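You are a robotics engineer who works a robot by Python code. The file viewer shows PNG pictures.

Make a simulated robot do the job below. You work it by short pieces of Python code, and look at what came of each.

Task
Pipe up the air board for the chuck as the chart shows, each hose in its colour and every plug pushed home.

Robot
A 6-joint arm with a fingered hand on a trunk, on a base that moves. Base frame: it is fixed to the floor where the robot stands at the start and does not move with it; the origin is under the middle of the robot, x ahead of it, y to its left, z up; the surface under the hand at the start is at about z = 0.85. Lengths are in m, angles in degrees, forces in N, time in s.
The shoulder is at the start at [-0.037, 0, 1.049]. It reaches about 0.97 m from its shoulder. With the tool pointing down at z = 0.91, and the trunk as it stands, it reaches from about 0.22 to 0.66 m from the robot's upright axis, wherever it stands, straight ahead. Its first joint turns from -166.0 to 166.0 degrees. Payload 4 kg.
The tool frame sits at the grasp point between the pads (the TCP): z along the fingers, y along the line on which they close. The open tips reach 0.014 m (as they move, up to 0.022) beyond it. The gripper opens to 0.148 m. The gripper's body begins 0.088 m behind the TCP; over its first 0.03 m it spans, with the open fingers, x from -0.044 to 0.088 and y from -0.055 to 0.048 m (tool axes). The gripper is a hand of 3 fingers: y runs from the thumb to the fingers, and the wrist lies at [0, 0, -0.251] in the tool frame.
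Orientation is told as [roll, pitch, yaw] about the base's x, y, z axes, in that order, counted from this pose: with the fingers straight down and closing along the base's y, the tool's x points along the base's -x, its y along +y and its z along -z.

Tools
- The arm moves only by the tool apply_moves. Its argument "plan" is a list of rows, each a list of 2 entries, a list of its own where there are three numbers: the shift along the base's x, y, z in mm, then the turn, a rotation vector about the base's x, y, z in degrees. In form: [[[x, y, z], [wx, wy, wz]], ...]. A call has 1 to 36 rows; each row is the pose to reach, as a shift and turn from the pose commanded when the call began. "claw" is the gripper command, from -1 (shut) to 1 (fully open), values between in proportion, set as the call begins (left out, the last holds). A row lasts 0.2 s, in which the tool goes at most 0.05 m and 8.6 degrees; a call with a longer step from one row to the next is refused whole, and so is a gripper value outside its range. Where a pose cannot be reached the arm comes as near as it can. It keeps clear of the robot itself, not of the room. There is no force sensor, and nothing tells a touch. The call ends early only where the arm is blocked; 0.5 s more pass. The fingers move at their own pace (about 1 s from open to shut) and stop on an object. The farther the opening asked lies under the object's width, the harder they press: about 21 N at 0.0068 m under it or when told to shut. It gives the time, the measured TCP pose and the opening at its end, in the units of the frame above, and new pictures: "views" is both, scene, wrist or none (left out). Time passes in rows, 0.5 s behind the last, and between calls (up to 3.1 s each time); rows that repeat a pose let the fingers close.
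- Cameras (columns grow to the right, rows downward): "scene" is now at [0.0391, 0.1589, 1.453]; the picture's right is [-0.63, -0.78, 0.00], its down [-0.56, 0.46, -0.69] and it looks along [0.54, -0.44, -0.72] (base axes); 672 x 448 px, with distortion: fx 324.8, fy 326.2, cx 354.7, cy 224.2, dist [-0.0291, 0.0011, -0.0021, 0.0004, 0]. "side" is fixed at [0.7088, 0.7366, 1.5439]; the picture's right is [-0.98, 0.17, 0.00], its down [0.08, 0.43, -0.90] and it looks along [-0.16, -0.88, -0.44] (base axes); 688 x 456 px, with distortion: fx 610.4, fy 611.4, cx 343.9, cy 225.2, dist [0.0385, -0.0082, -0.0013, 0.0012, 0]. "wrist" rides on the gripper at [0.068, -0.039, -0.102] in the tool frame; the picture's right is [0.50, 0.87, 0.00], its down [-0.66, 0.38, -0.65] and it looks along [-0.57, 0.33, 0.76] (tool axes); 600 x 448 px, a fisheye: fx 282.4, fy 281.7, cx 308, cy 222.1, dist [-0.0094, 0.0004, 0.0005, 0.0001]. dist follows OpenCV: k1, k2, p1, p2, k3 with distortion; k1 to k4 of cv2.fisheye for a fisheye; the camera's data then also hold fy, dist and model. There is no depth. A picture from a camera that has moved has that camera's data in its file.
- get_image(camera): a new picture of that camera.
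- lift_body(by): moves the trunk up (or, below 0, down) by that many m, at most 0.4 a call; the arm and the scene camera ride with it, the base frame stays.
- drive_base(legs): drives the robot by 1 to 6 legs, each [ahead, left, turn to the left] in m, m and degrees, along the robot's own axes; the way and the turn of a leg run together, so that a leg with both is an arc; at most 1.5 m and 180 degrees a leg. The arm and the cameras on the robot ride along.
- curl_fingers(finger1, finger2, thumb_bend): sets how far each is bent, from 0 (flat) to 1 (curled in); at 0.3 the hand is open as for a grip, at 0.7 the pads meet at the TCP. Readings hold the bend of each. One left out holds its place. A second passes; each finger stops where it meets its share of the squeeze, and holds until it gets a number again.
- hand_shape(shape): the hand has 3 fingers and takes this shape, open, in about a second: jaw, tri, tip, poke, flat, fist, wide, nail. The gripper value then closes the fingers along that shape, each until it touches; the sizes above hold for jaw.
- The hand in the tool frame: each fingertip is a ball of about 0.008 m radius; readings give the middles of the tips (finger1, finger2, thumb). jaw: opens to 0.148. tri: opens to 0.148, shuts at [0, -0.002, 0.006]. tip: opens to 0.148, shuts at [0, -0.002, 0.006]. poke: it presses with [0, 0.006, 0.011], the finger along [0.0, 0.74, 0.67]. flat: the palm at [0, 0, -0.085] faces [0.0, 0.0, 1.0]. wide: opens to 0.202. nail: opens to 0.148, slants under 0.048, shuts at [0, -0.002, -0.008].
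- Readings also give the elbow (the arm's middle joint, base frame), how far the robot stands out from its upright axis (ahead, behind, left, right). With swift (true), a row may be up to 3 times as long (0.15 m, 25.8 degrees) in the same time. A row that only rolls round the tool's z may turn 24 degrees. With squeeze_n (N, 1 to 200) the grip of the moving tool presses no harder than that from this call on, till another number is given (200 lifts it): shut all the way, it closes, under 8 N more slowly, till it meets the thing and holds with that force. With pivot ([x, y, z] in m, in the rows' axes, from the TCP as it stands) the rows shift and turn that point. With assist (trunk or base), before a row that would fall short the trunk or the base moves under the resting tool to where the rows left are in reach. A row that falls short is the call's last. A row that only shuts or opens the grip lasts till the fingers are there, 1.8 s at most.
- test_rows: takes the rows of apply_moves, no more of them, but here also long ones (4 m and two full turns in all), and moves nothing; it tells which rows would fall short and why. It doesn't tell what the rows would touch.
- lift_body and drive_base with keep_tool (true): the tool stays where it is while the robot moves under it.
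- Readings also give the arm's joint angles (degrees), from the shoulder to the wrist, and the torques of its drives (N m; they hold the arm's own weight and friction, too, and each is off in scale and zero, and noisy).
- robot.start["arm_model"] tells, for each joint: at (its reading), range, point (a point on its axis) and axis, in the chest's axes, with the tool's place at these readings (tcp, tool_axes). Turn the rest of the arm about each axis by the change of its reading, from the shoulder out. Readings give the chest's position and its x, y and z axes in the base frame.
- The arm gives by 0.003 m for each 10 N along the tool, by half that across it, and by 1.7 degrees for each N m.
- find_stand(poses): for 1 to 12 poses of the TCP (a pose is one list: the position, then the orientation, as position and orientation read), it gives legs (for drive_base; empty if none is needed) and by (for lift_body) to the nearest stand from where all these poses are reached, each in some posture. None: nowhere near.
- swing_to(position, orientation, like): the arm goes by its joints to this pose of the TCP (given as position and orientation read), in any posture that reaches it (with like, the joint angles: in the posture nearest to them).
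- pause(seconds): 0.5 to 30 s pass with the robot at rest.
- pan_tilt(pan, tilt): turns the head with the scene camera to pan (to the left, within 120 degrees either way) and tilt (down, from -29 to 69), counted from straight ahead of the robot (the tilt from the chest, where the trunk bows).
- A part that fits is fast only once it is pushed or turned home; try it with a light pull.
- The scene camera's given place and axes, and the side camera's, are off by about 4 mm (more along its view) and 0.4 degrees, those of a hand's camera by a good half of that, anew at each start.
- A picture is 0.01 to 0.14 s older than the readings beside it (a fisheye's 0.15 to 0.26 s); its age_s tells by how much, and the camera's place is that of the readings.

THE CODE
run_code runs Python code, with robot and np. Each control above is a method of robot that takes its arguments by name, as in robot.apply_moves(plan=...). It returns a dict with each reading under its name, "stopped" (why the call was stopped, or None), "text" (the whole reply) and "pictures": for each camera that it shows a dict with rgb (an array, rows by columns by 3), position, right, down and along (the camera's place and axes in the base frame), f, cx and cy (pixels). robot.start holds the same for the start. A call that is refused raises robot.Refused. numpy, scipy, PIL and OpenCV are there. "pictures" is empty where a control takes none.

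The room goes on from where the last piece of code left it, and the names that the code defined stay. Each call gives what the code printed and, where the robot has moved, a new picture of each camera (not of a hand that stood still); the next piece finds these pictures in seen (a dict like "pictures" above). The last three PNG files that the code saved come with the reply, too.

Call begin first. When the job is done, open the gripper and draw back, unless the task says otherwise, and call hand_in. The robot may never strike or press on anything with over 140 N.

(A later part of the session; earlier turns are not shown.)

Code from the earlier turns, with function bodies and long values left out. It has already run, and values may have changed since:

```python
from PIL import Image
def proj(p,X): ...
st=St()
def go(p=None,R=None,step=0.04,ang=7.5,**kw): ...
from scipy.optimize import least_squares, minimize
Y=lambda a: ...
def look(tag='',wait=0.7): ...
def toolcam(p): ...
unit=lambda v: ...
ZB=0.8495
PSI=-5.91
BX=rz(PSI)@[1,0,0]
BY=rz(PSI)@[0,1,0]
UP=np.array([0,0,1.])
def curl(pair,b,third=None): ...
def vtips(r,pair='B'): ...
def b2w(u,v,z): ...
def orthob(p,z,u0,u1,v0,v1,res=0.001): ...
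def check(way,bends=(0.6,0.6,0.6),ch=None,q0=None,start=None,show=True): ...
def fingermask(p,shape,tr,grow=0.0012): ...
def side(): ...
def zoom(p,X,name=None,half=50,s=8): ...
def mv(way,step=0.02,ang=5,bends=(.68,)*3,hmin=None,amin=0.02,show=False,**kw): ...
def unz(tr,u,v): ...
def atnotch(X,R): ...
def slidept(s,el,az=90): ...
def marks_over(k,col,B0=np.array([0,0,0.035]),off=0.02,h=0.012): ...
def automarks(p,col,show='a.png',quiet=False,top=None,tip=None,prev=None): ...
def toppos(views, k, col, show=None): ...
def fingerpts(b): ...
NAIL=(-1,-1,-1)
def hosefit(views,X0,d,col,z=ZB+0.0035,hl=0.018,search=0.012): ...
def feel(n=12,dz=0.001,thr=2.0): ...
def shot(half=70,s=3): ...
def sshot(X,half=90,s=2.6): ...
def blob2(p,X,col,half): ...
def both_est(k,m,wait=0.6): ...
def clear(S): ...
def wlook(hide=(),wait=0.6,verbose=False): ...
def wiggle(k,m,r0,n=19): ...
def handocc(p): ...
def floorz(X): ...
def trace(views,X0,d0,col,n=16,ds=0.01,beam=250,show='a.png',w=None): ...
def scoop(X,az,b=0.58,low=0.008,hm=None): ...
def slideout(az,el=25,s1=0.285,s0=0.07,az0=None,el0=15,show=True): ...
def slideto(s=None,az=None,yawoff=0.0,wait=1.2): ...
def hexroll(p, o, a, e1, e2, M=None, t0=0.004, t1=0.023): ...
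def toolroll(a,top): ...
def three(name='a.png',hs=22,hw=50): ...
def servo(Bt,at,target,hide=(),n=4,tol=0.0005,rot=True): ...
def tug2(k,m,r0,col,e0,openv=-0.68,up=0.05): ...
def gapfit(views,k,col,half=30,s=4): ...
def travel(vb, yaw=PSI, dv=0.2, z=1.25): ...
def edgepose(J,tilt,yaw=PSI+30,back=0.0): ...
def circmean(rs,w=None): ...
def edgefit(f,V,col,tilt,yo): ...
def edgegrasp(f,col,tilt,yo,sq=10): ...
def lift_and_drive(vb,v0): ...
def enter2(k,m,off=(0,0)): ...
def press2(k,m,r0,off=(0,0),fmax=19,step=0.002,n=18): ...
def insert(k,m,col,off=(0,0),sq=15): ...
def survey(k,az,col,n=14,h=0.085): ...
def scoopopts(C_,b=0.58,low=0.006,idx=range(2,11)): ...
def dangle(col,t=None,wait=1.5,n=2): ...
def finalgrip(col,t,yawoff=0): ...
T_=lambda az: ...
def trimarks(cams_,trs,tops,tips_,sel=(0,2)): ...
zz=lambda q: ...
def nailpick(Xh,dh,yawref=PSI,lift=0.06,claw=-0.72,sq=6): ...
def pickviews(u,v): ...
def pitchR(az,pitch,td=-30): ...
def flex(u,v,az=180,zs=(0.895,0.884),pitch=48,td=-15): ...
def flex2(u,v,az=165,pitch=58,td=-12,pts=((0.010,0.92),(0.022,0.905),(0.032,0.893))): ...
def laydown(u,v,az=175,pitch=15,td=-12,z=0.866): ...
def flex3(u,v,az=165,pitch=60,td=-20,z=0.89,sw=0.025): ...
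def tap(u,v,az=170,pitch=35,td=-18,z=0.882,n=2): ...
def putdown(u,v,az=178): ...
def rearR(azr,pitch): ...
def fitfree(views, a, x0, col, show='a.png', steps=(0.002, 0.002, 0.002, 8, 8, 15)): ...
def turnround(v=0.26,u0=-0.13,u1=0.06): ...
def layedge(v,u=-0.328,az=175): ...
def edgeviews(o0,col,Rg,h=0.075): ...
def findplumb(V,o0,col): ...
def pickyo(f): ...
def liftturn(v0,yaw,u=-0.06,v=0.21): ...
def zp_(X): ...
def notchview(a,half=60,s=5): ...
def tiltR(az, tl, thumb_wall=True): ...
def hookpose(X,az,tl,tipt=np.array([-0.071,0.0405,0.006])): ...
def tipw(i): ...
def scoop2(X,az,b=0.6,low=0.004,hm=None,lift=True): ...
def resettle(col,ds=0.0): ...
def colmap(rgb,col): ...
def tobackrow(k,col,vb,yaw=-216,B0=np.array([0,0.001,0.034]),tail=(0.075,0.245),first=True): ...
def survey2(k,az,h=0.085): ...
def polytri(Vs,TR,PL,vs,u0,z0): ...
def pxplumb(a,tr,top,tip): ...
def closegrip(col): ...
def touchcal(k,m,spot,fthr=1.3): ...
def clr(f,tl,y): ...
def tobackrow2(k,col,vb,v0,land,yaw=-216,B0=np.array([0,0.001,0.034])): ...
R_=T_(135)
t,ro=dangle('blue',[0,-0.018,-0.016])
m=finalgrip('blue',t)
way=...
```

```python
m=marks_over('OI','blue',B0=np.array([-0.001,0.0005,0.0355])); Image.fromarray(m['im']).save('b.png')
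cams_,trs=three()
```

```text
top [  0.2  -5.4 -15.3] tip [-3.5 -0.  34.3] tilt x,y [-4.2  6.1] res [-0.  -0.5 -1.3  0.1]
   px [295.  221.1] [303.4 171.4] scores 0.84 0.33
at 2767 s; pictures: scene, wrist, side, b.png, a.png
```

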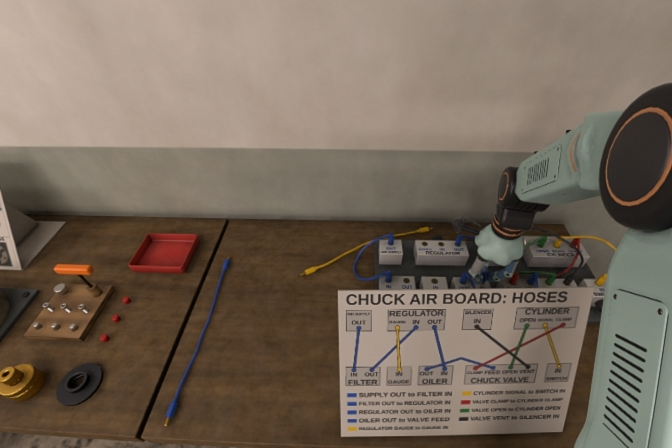

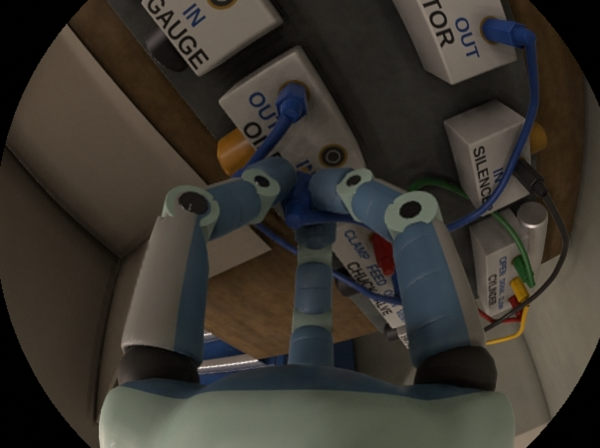

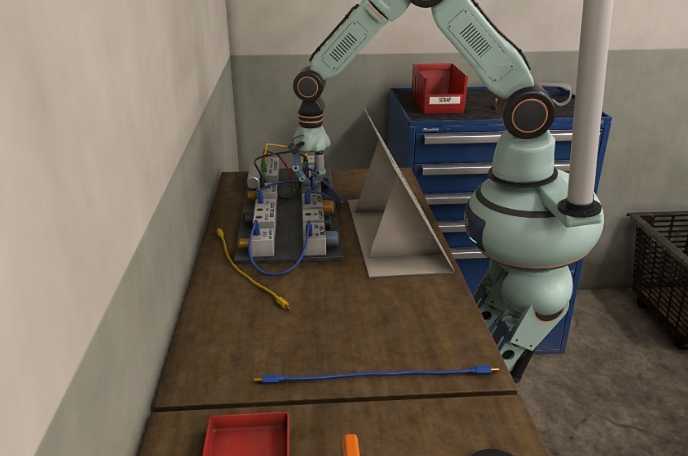

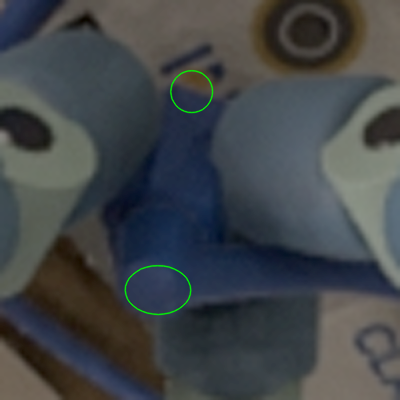

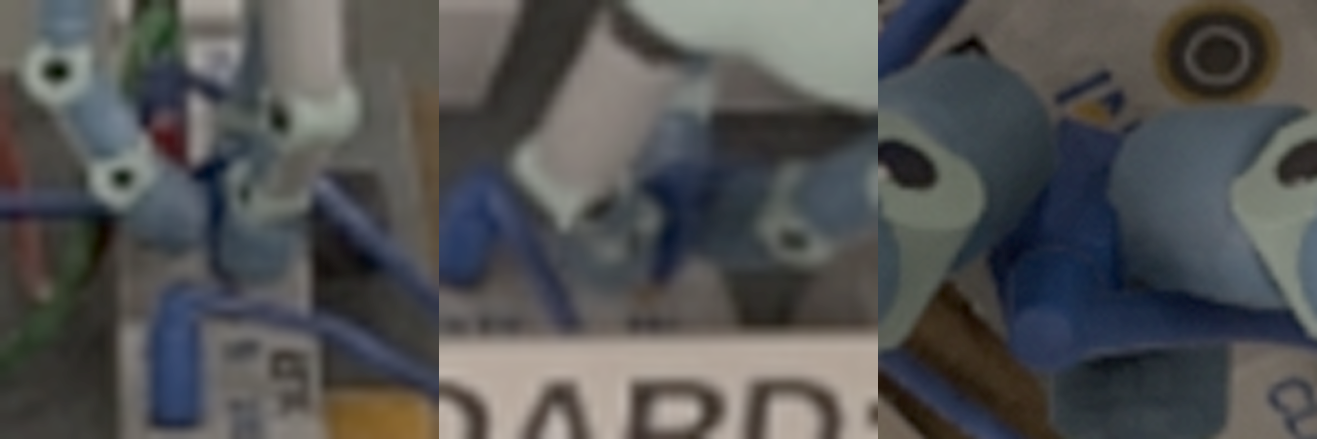

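```python
ez,F,im=touchcal('OI',m,-0.014*BX-0.003*BY)
zt_=m['B'][2]+(ez+F*0.00)/1000; print('tip z',zt_)
v=wlook(wait=0.5); m2=automarks(v,'blue',show=None,prev=m)
imz,trz=zoom(toolcam(v),np.array([0,0,0.004]),half=50,s=8)
Image.fromarray((255*(imz/255.)**0.65).astype(np.uint8)).save('a.png'); Image.fromarray(m2['im']).save('b.png')
```

```text
servo [[-2.4, 8.8, 12.5], [0.9, -1.2, 7.8], [0.1, -1.0, 7.9]] tilt [ 0.1 -0.3]
touch [(4.5, -0.1), (3.6, -0.1), (1.3, -0.0), (1.5, -0.0), (1.2, 2.4)]
tip z 0.03543867844116473
top [ -0.4  -6.6 -15.5] tip [-3.9  0.4 33.9] tilt x,y [-4.  8.] res [-0.  -0.8 -2.5  0.3]
   px [291.5 221.4] [303.7 172.7] scores 0.59 0.44
at 2780 s; pictures: scene, wrist, side, a.png, b.png
```

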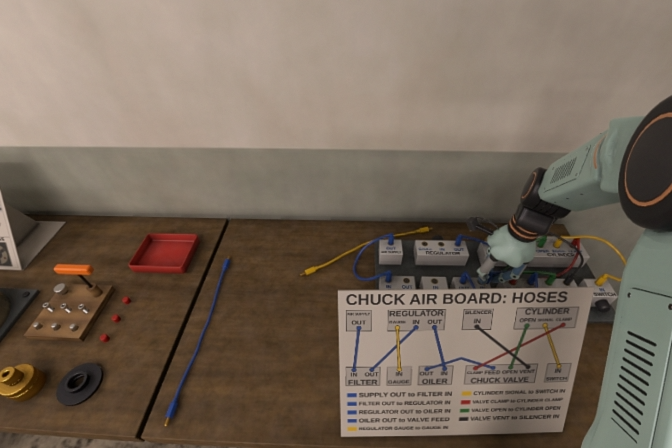

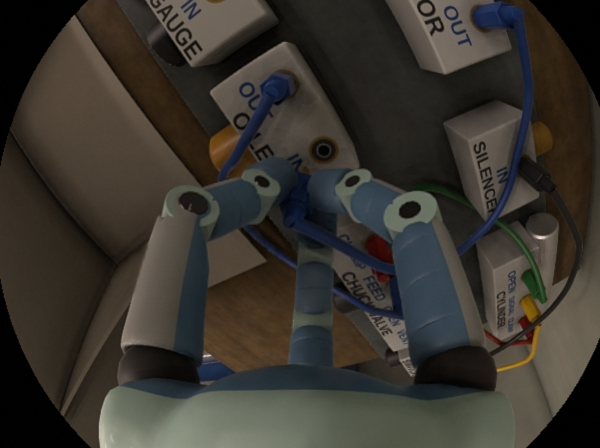

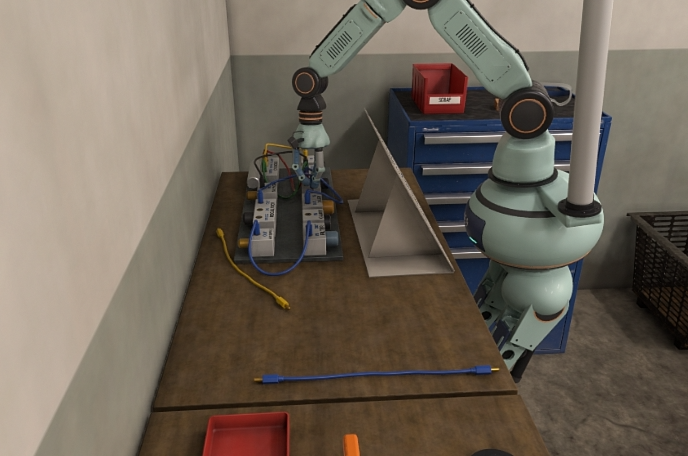

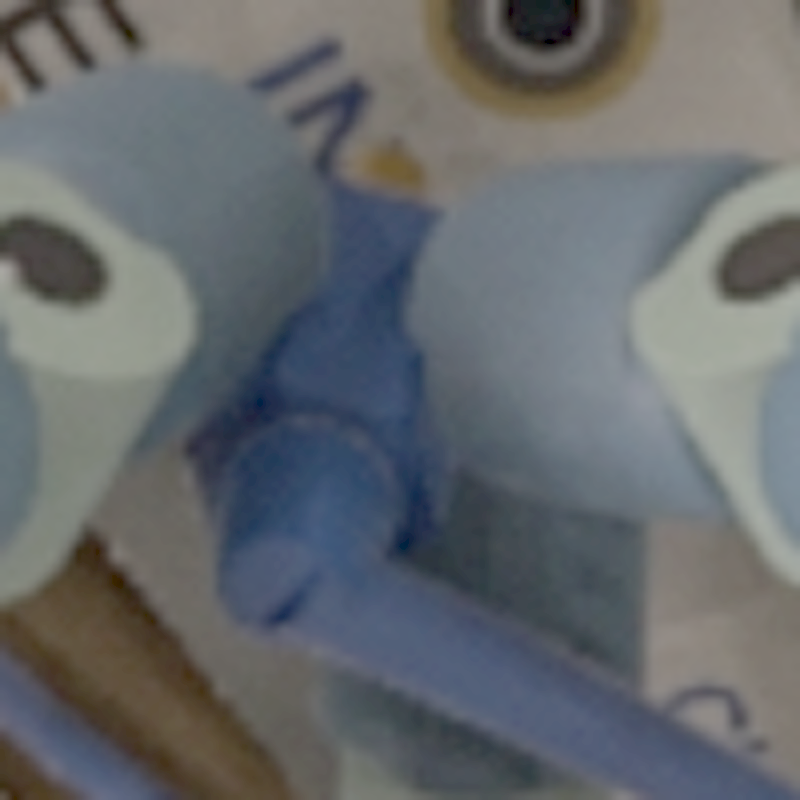

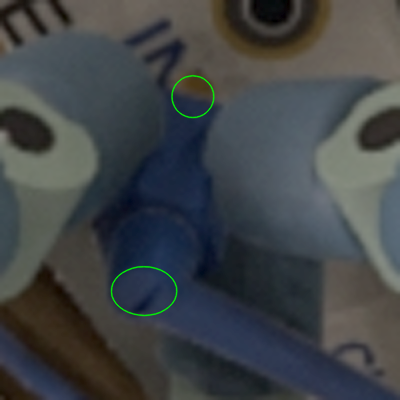

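```python
def remark(m,v,tr,top,tip,zt_):
    pc=toolcam(v); qT=np.ravel(unz(tr,*top)); qB=np.ravel(unz(tr,*tip))
    r=least_squares(lambda x:np.r_[proj(pc,x[:3])[0]-qT,proj(pc,x[3:])[0]-qB,(x[5]-zt_)*3000,(np.linalg.norm(x[3:]-x[:3])-0.05)*3000],np.r_[m['A'],m['B']])
    m['A'],m['B']=r.x[:3],r.x[3:]; m['a']=unit(m['B']-m['A']); print((r.x*1000).round(1),np.degrees(m['a'][:2]).round(1))
remark(m,v,trz,(275,582),(388,190),0.0354)
ok=insert('OI',m,'blue',sq=14)
```

```text
[ -1.9  -6.6 -14.   -4.4   0.9  35.4] [-2.8  8.6]
servo [[-14.8, -4.2, 7.2], [0.6, -0.7, 5.2], [0.2, 1.1, 4.9], [-0.0, -0.4, 4.4]] tilt [0.2 0. ]
enter [([0.4, 0.1, -0.2], 0.3), ([-0.8, -0.4, -1.2], 0.6), ([-0.8, -0.0, -1.8], 2.3), ([-0.7, -0.1, -4.0], 0.1)]
press [(-4.7, 3.0), (-5.6, 4.5), (-8.1, 3.6), (-9.4, 5.9), (-9.8, 8.8), (-10.7, 11.4), (-12.4, 14.9), (-14.4, 12.0), (-15.1, 12.5), (-15.4, 16.4), (-15.6, 18.2), (-17.8, 22.9)] xy [0.6 0.1] open 0.0029
tug [(-15.1, 7.6), (-14.9, 4.8), (-14.6, 2.5), (-16.4, 0.5), (-15.9, -3.9), (-17.3, 19.3)] HELD
OI done
at 2816 s; pictures: scene, wrist, side, a.png
```

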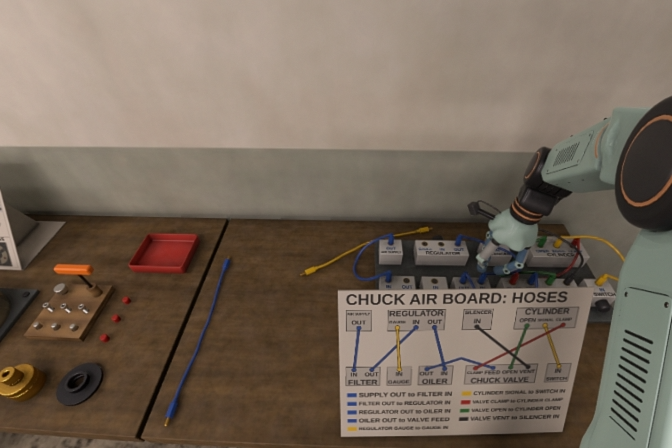

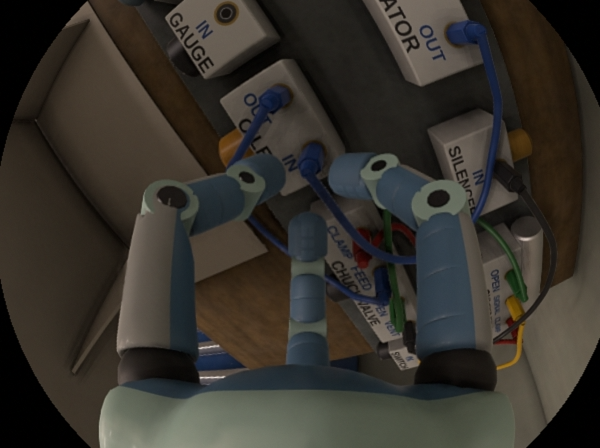

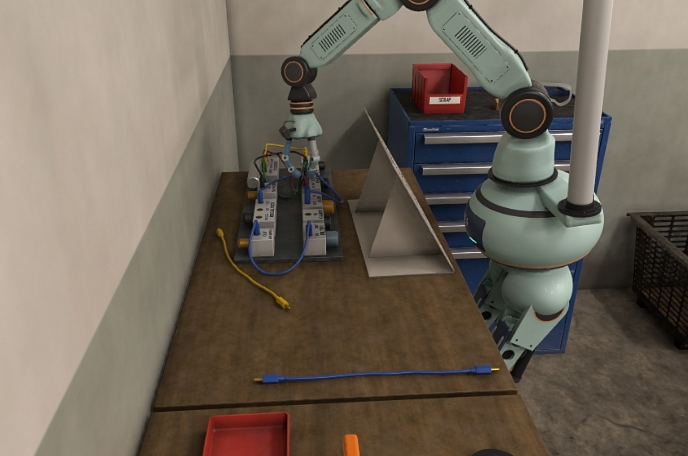

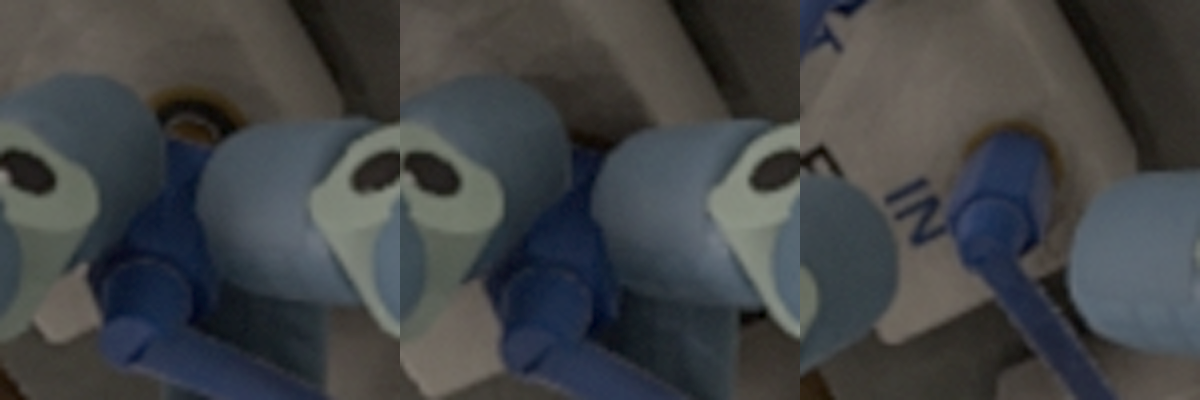

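```python
go(claw=-0.5,quiet=True); go(st.p+[0,0,0.05],quiet=True,step=0.01); mv([(st.p+[0,0,0.03],T_(125))],bends=(.6,)*3)
Image.fromarray(zoom(side(),b2w(0.05,-0.25,0.93),half=70,s=5)[0]).save('c.png')
travel(-0.015,dv=0.25)
robot.hand_shape(shape='nail'); go(claw=-0.72,quiet=True)
mv([(b2w(-0.08,0.36,1.1),Y(PSI)),(b2w(-0.08,0.435,0.95),Y(PSI))],bends=NAIL,step=0.035,show=True); a1=look(wait=0.6)
mv([(b2w(-0.085,0.425,0.91),Y(PSI))],bends=NAIL,show=True); a2=look(wait=0.6)
Xh,dh,im0=hosefit([a1,a2],b2w(-0.105,0.43,0),BX,'blue',search=0.008)
im=nailpick(Xh,dh,yawref=PSI,lift=0.017,sq=5); Image.fromarray(np.hstack([im0[60:420,60:420],im])).save('a.png')
go(st.p-[0,0,0.008],quiet=True); z_=st.p[2]
mv([(b2w(-0.08,0.35,z_),Y(PSI)),(b2w(-0.05,0.295,z_),Y(PSI)),(b2w(-0.045,0.315,z_),Y(PSI))],bends=NAIL,step=0.012,show=True,hmin={'bench':-0.002})
go(st.p-[0,0,0.004],quiet=True); go(claw=-0.65,quiet=True); robot.pause(seconds=0.5); go(st.p+[0,0,0.07],step=0.012,quiet=True); go(claw=-0.72,quiet=True)
s_=side(); Image.fromarray(orthob(s_,ZB+0.004,-0.34,0.27,0.1,0.5)).save('b.png')
```

```text
base [-0.5077 -0.0166] -4.3 tcp [-0.0718  0.234   1.2483] [-29.3, 15.8, 0.0, 73.9, -2.8, 85.4, -59.1]
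end [-44.  48.   0.  70.  -5.  58. -42.] e 0.0000 marg [120.  70.  68. 159.  32. 115.] min|J6| 58 jump 3 arm {} hand {}
end [-44.  50.   0.  74.  -5.  52. -42.] e 0.0000 marg [120.  68.  70. 159.  60. 130.] min|J6| 52 jump 3 arm {} hand {}
hose b [-105.   428.7  853. ] score 144
feel steps 7 F 2.9 tcp z -0.1
[[9.2, 5.9, -7.5], [-7.2, 6.8, -8.6], [0.7, -10.3, -6.8]] 0.0013
end [-33.  49.   0.  85.  -5.  41. -52.] e 0.0000 marg [121.  66.  58. 158.  71. 119.] min|J6| 39 jump 4 arm {} hand {'bench': 8}
at 2860 s; pictures: scene, wrist, side, c.png, a.png, b.png
```

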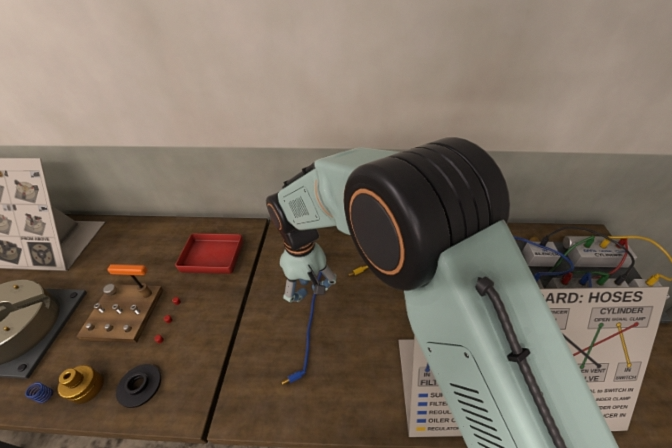

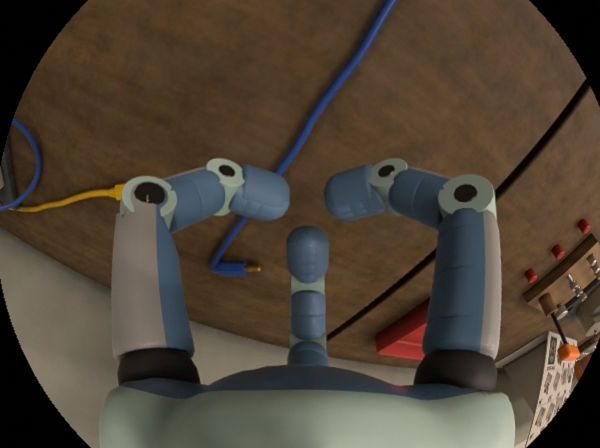

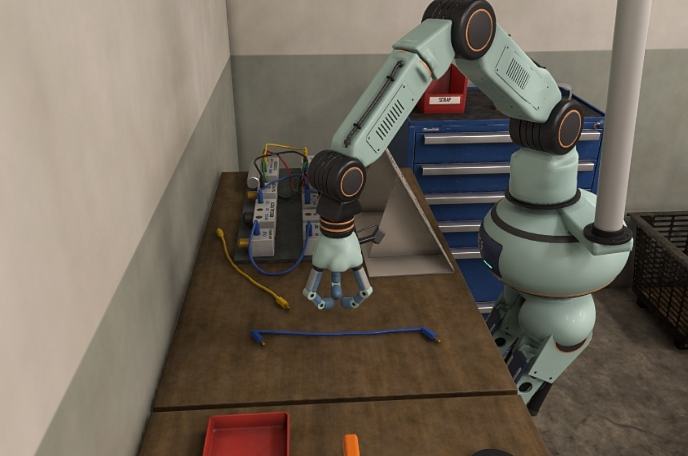

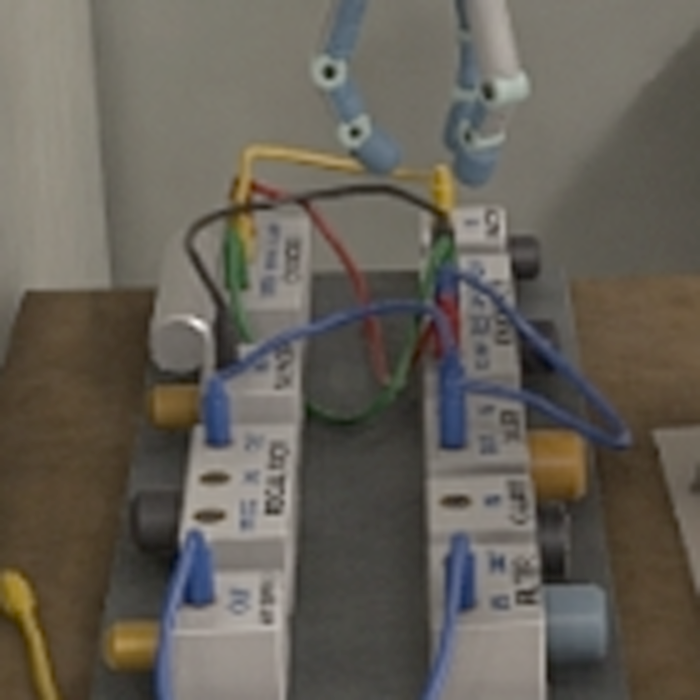

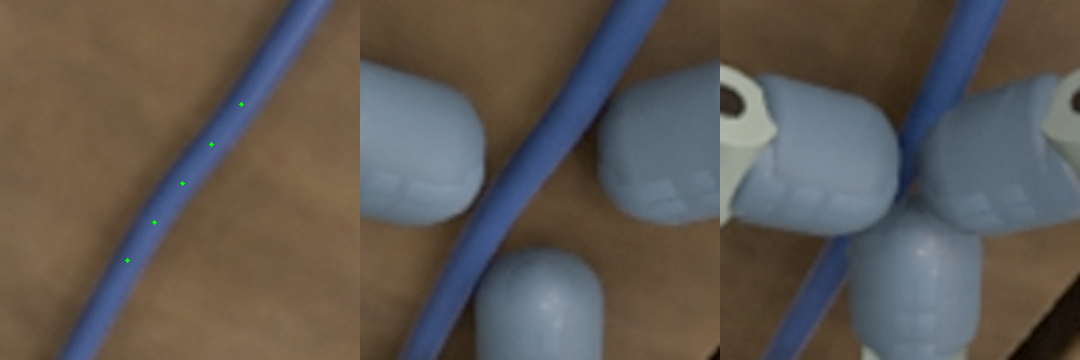

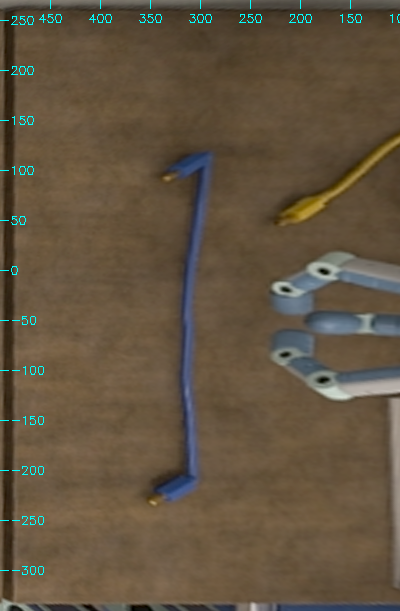

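```python
mv([(b2w(-0.135,0.32,0.95),Y(PSI))],bends=NAIL,step=0.03); a1=look(wait=0.6)
mv([(b2w(-0.14,0.31,0.91),Y(PSI))],bends=NAIL); a2=look(wait=0.6)
Xh,dh,im0=hosefit([a1,a2],b2w(-0.155,0.312,0),BX,'blue',search=0.01)
Image.fromarray(np.hstack([orthob(p,ZB+0.004,-0.26,-0.04,0.22,0.42,res=0.0005) for p in (a1,a2)])).save('b.png')
im=nailpick(Xh,dh,yawref=PSI,lift=0.06); Image.fromarray(im).save('c.png')
layedge(0.325,u=-0.33)
o0=b2w(-0.38,0.325,0.804)
V=edgeviews(o0,'blue',Y(PSI+30)); f=findplumb(V,o0,'blue'); f=edgefit(f,V,'blue',8,30); print(pickyo(f))
```

```text
hose b [-155.   310.7  853. ] score 147
feel steps 7 F 2.2 tcp z -0.2
[[10.5, 6.0, -7.2], [-9.3, 6.4, -8.0], [0.3, -10.5, -7.3]] 0.0047
end [-59.  32.   0. 127. -15.  19. -11.] e 0.0000 marg [105.  86.  20. 149.  82. 131.] min|J6| 19 jump 6 arm {} hand {'bench': 20}
plumb o b [-379.4  327.2  805.3] roll 31 tilt [] score 1224
plumb o b [-379.7  327.6  805. ] roll 15 tilt [] score 2017
rolls [(58, 0.273844633831362), (54, 0.21630591228791665), (46, 0.3664022568906519)]
flat az 51 -> yaw offset 21
tilt 6 yo 21 clear 9
(6, np.float64(20.612591298371626))
at 2904 s; pictures: scene, wrist, side, b.png, c.png, a.png
```

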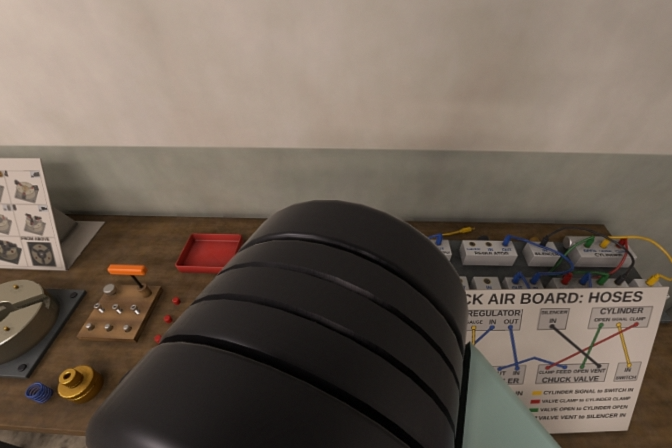

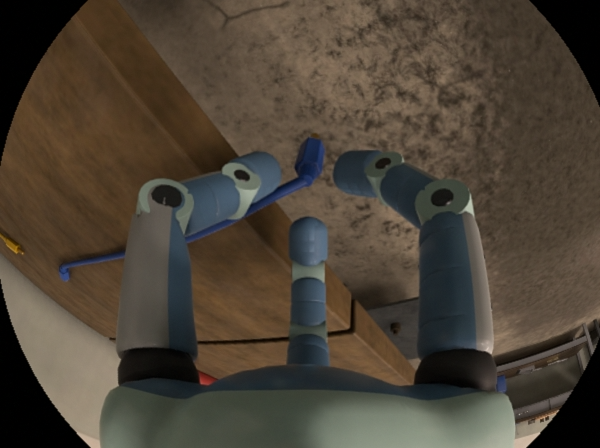

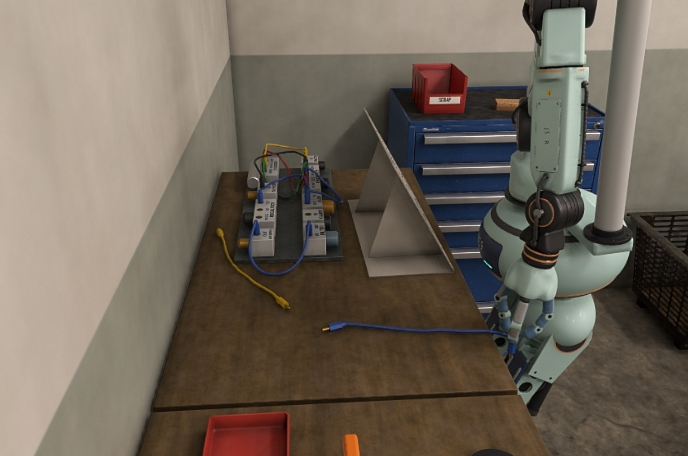

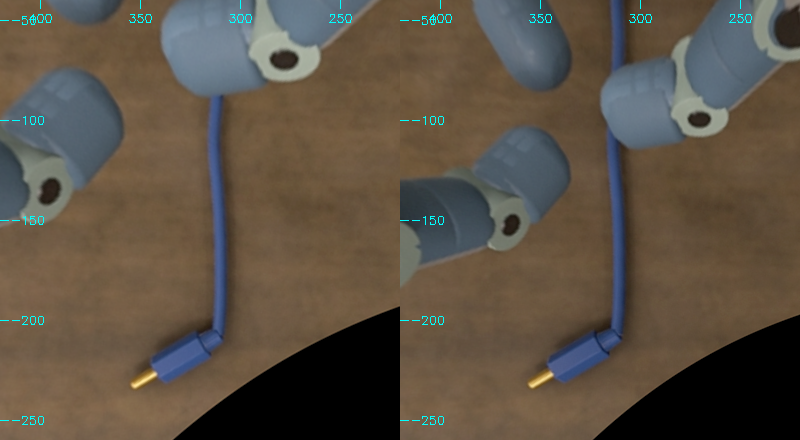

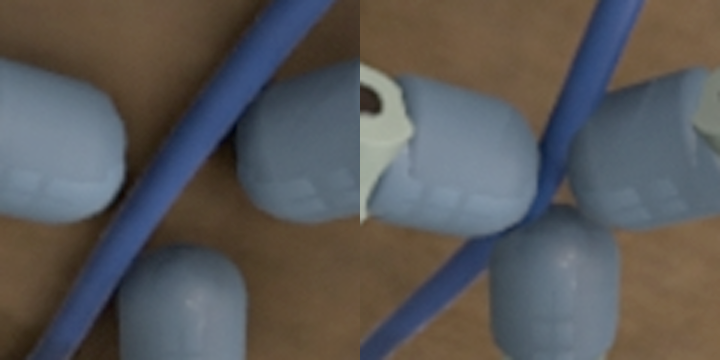

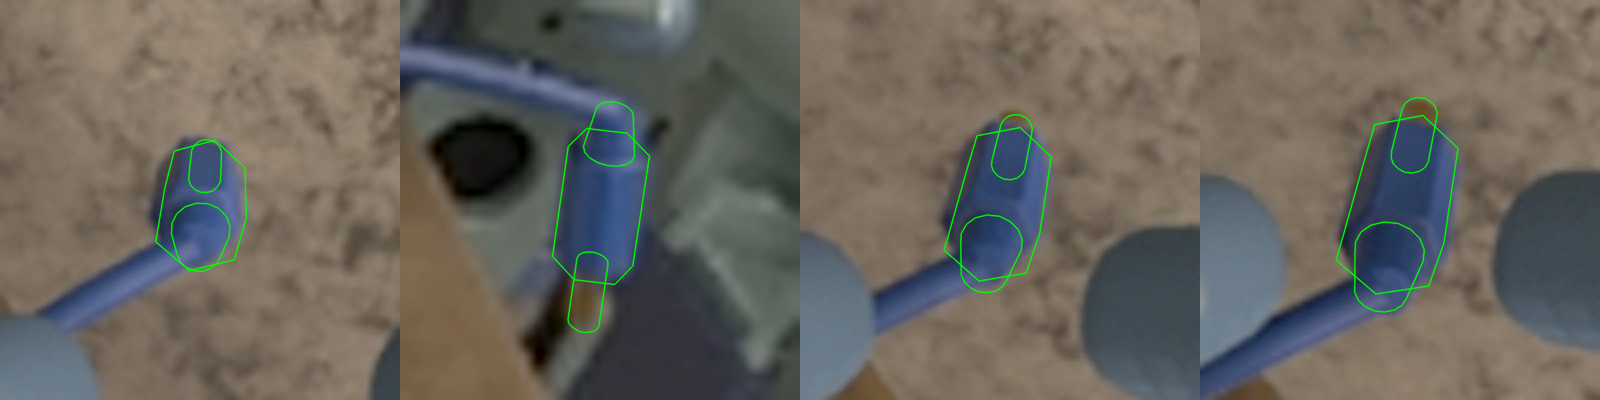

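```python
rr=[]
for i in range(4):
    p=look(wait=1.5); rr.append(hexroll(p,f['o'],-UP,BX,BY,M=fingermask(p,p['rgb'].shape[:2],(0,0,1))))
print(rr); Image.fromarray(zoom(p,f['o']+[0,0,0.017],half=40,s=6)[0]).save('b.png')
if max(abs((r[0]-rr[-1][0]+30)%60-30) for r in rr[-2:])<=4:
    f['flat']=rr[-1][0]; print(pickyo(f))
```

```text
[(46, 0.3490630771067337), (46, 0.33730664651251596), (46, 0.3488146020999894), (46, 0.35537391122311796)]
tilt 6 yo 16 clear 7
(6, 16)
at 2910 s; pictures: scene, wrist, side, b.png
```

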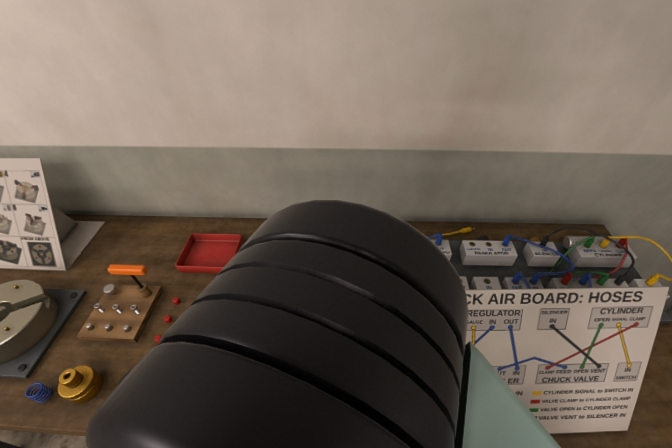

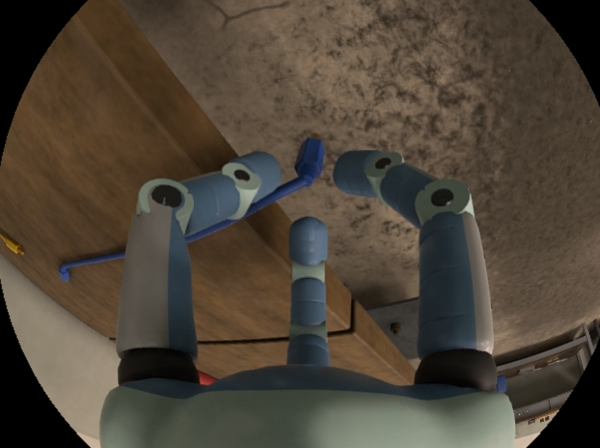

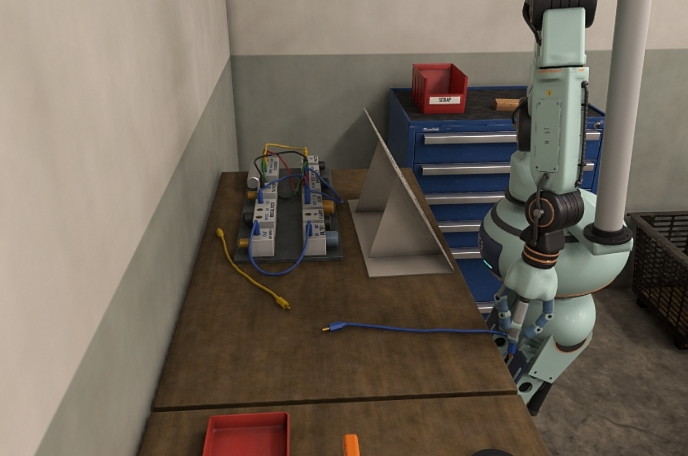

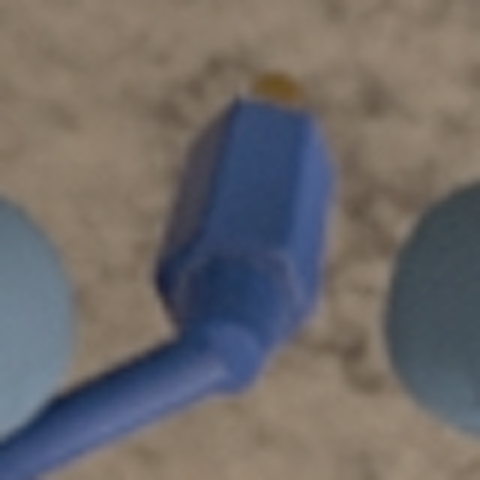

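```python
tl,yo=8,20
mv([edgepose(f['o']+[0,0,.0335],tl,PSI+yo,.035)],bends=(.62,)*3,step=0.012,ang=5)
m=edgegrasp(f,'blue',tl,yo)
```

```text
end [-70.  39.   0. 131. -68.  14.  27.] e 0.0000 marg [ 94.  79.  16.  96. 101. 145.] min|J6| 14 jump 0 arm {} hand {'bench': 10}
[[11.2, 7.4, 5.8], [-10.9, 6.4, 6.3], [0.4, -12.6, 5.7]] 0.0085
[[11.3, 7.0, 5.6], [-11.3, 6.1, 4.9], [0.4, -12.6, 5.7]] 0.0088
top [  1.7   0.4 -15.6] tip [-1.   1.4 34.3] tilt x,y [-3.1  1.1] res [0.  0.7 1.1 0. ]
   px [309.  224.6] [307.8 169.2] scores 0.92 0.55
at 2921 s; pictures: scene, wrist, side, a.png
```

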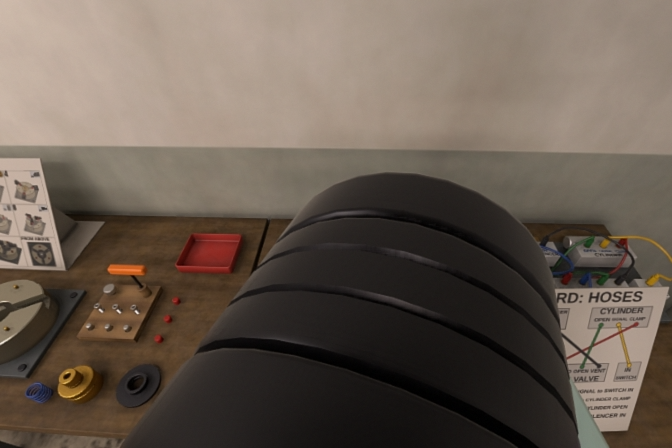

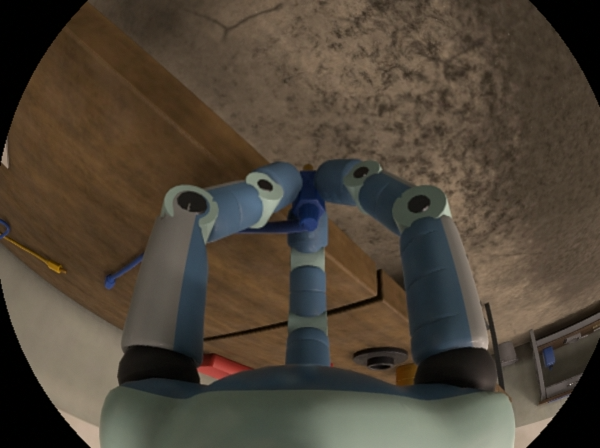

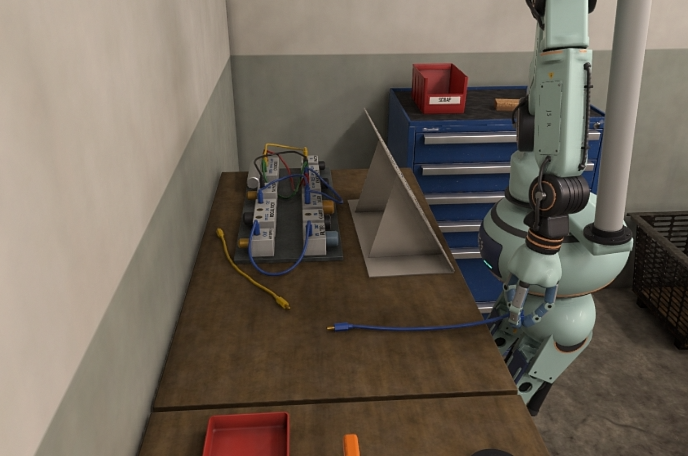

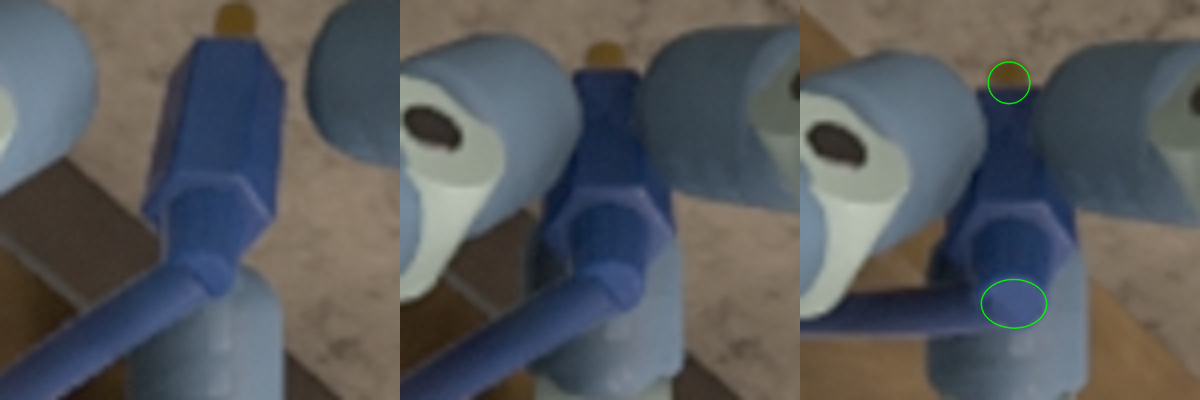

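```python
m=tobackrow2('RI','blue',-0.11,0.325,(-0.083,0.075))
cams_,trs=three()
```

```text
base [-0.5076 -0.1088] -4.3 tcp [-0.0576  0.138   1.3202] [-28.8, 19.6, 0.0, 56.1, -2.7, 99.3, -60.0]
end [-19.  11.   0.  69.  -2.  95. 140.] e 0.0000 marg [135.  95.  55. 161.  16.  32.] min|J6| 95 jump 6 arm {} hand {}
end [-18.  10.   0.  87.  -2.  77. 140.] e 0.0000 marg [145.  93.  60. 162.  25.  32.] min|J6| 77 jump 5 arm {} hand {}
end [  5.  45.   0.  67.   1.  62. 116.] e 0.0000 marg [148.  73.  59. 162.  40.  34.] min|J6| 62 jump 3 arm {} hand {'plugs': 38}
top [  2.1   0.6 -15.7] tip [-1.2  1.7 34.2] tilt x,y [-3.7  1.3] res [0.  1.  1.6 0. ]
   px [309.9 224.3] [308.2 169.8] scores 0.71 0.54
at 2953 s; pictures: scene, wrist, side, c.png, b.png, a.png
```

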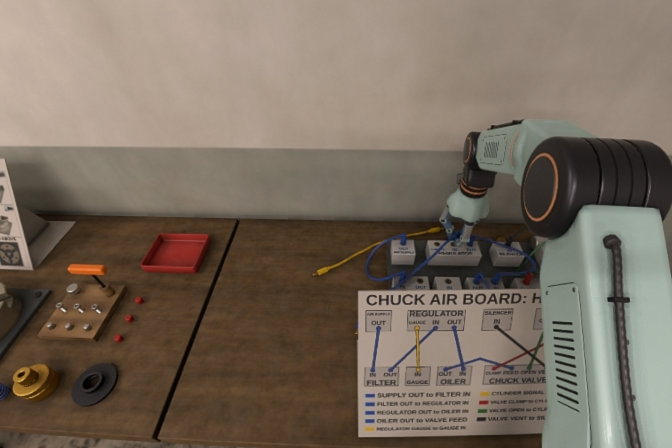

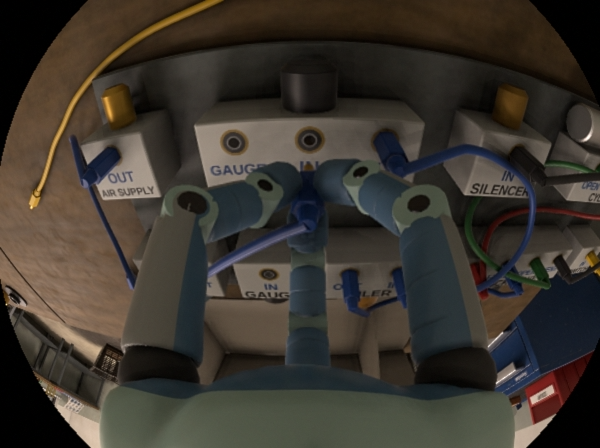

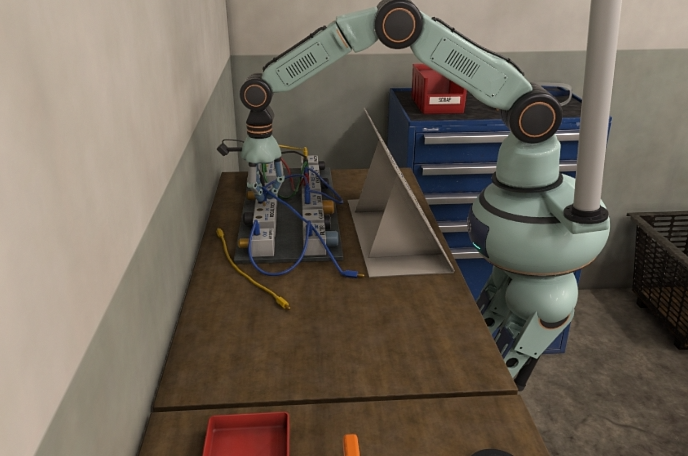

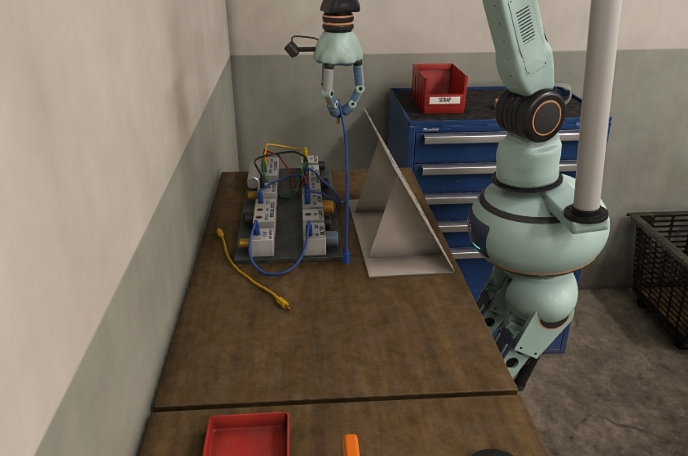

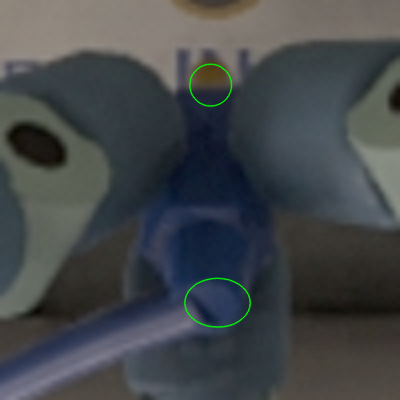

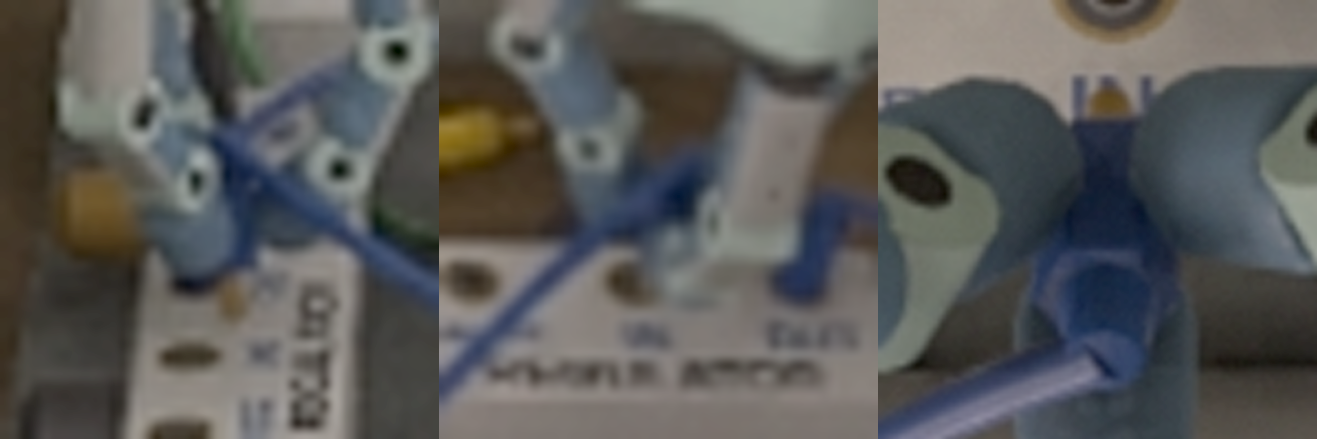

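```python
ok=insert('RI',m,'blue')
if ok:
    Image.open('a.png').save('b.png')
    go(st.p+[0,0,0.02],quiet=True)
    C_=survey('RI',133,'blue',n=14); scoopopts(C_,b=0.6,low=0.004,idx=range(3,14))
```

```text
servo [[-12.9, 0.7, 12.0], [-0.2, 0.4, 4.7]] tilt [-0.2 -0.1]
enter [([0.8, 0.4, 0.9], 0.3), ([-0.3, 0.3, 0.4], 2.2), ([0.2, 0.4, 0.3], 2.8), ([0.2, 0.4, 0.2], 4.8)]
wiggle [([-0.6, 0.3, -1.7], -0.2)]
press [(-3.1, 1.7), (-4.5, 3.9), (-6.6, 3.3), (-8.3, 4.9), (-9.1, 6.9), (-9.6, 8.0), (-10.1, 9.8), (-11.9, 12.9), (-15.2, 10.3), (-15.7, 11.8), (-15.4, 16.1), (-16.1, 19.9)] xy [ 0.4 -0.3] open 0.0092
tug [(-15.5, 7.9), (-15.4, 5.6), (-15.2, 2.4), (-15.0, 0.2), (-14.8, -1.5), (-14.1, -5.3), (-15.8, 14.5)] HELD
RI done
trace [(120, -147, 939), (108, -131, 938), (94, -117, 937), (80, -103, 935), (65, -90, 933), (51, -76, 932), (38, -61, 929), (26, -45, 927)] score 0.76
3 [ 101. -124.  938.] az 136 {'blocks': 10, 'plugs': 14}
4 [  94. -117.  937.] az 135 {'blocks': 10, 'plugs': 23}
5 [  87. -110.  935.] az 136 {'blocks': 8}
6 [  80. -103.  935.] az 138 {'blocks': 7}
7 [ 72. -97. 934.] az 138 {'blocks': 6, 'plugs': 24}
8 [ 65. -90. 933.] az 137 {'blocks': 6, 'plugs': 16}
9 [ 58. -83. 932.] az 135 {'blocks': 5, 'plugs': 7}
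10 [ 51. -76. 932.] az 132 {'blocks': 4, 'plugs': -1}
11 [ 44. -69. 930.] az 130 {'blocks': 3, 'plugs': -5}
12 [ 38. -61. 929.] az 129 {'blocks': 2, 'plugs': -2}
13 [ 32. -53. 928.] az 128 {'blocks': 0, 'plugs': 5}
at 2992 s; pictures: scene, wrist, side, b.png, a.png
```

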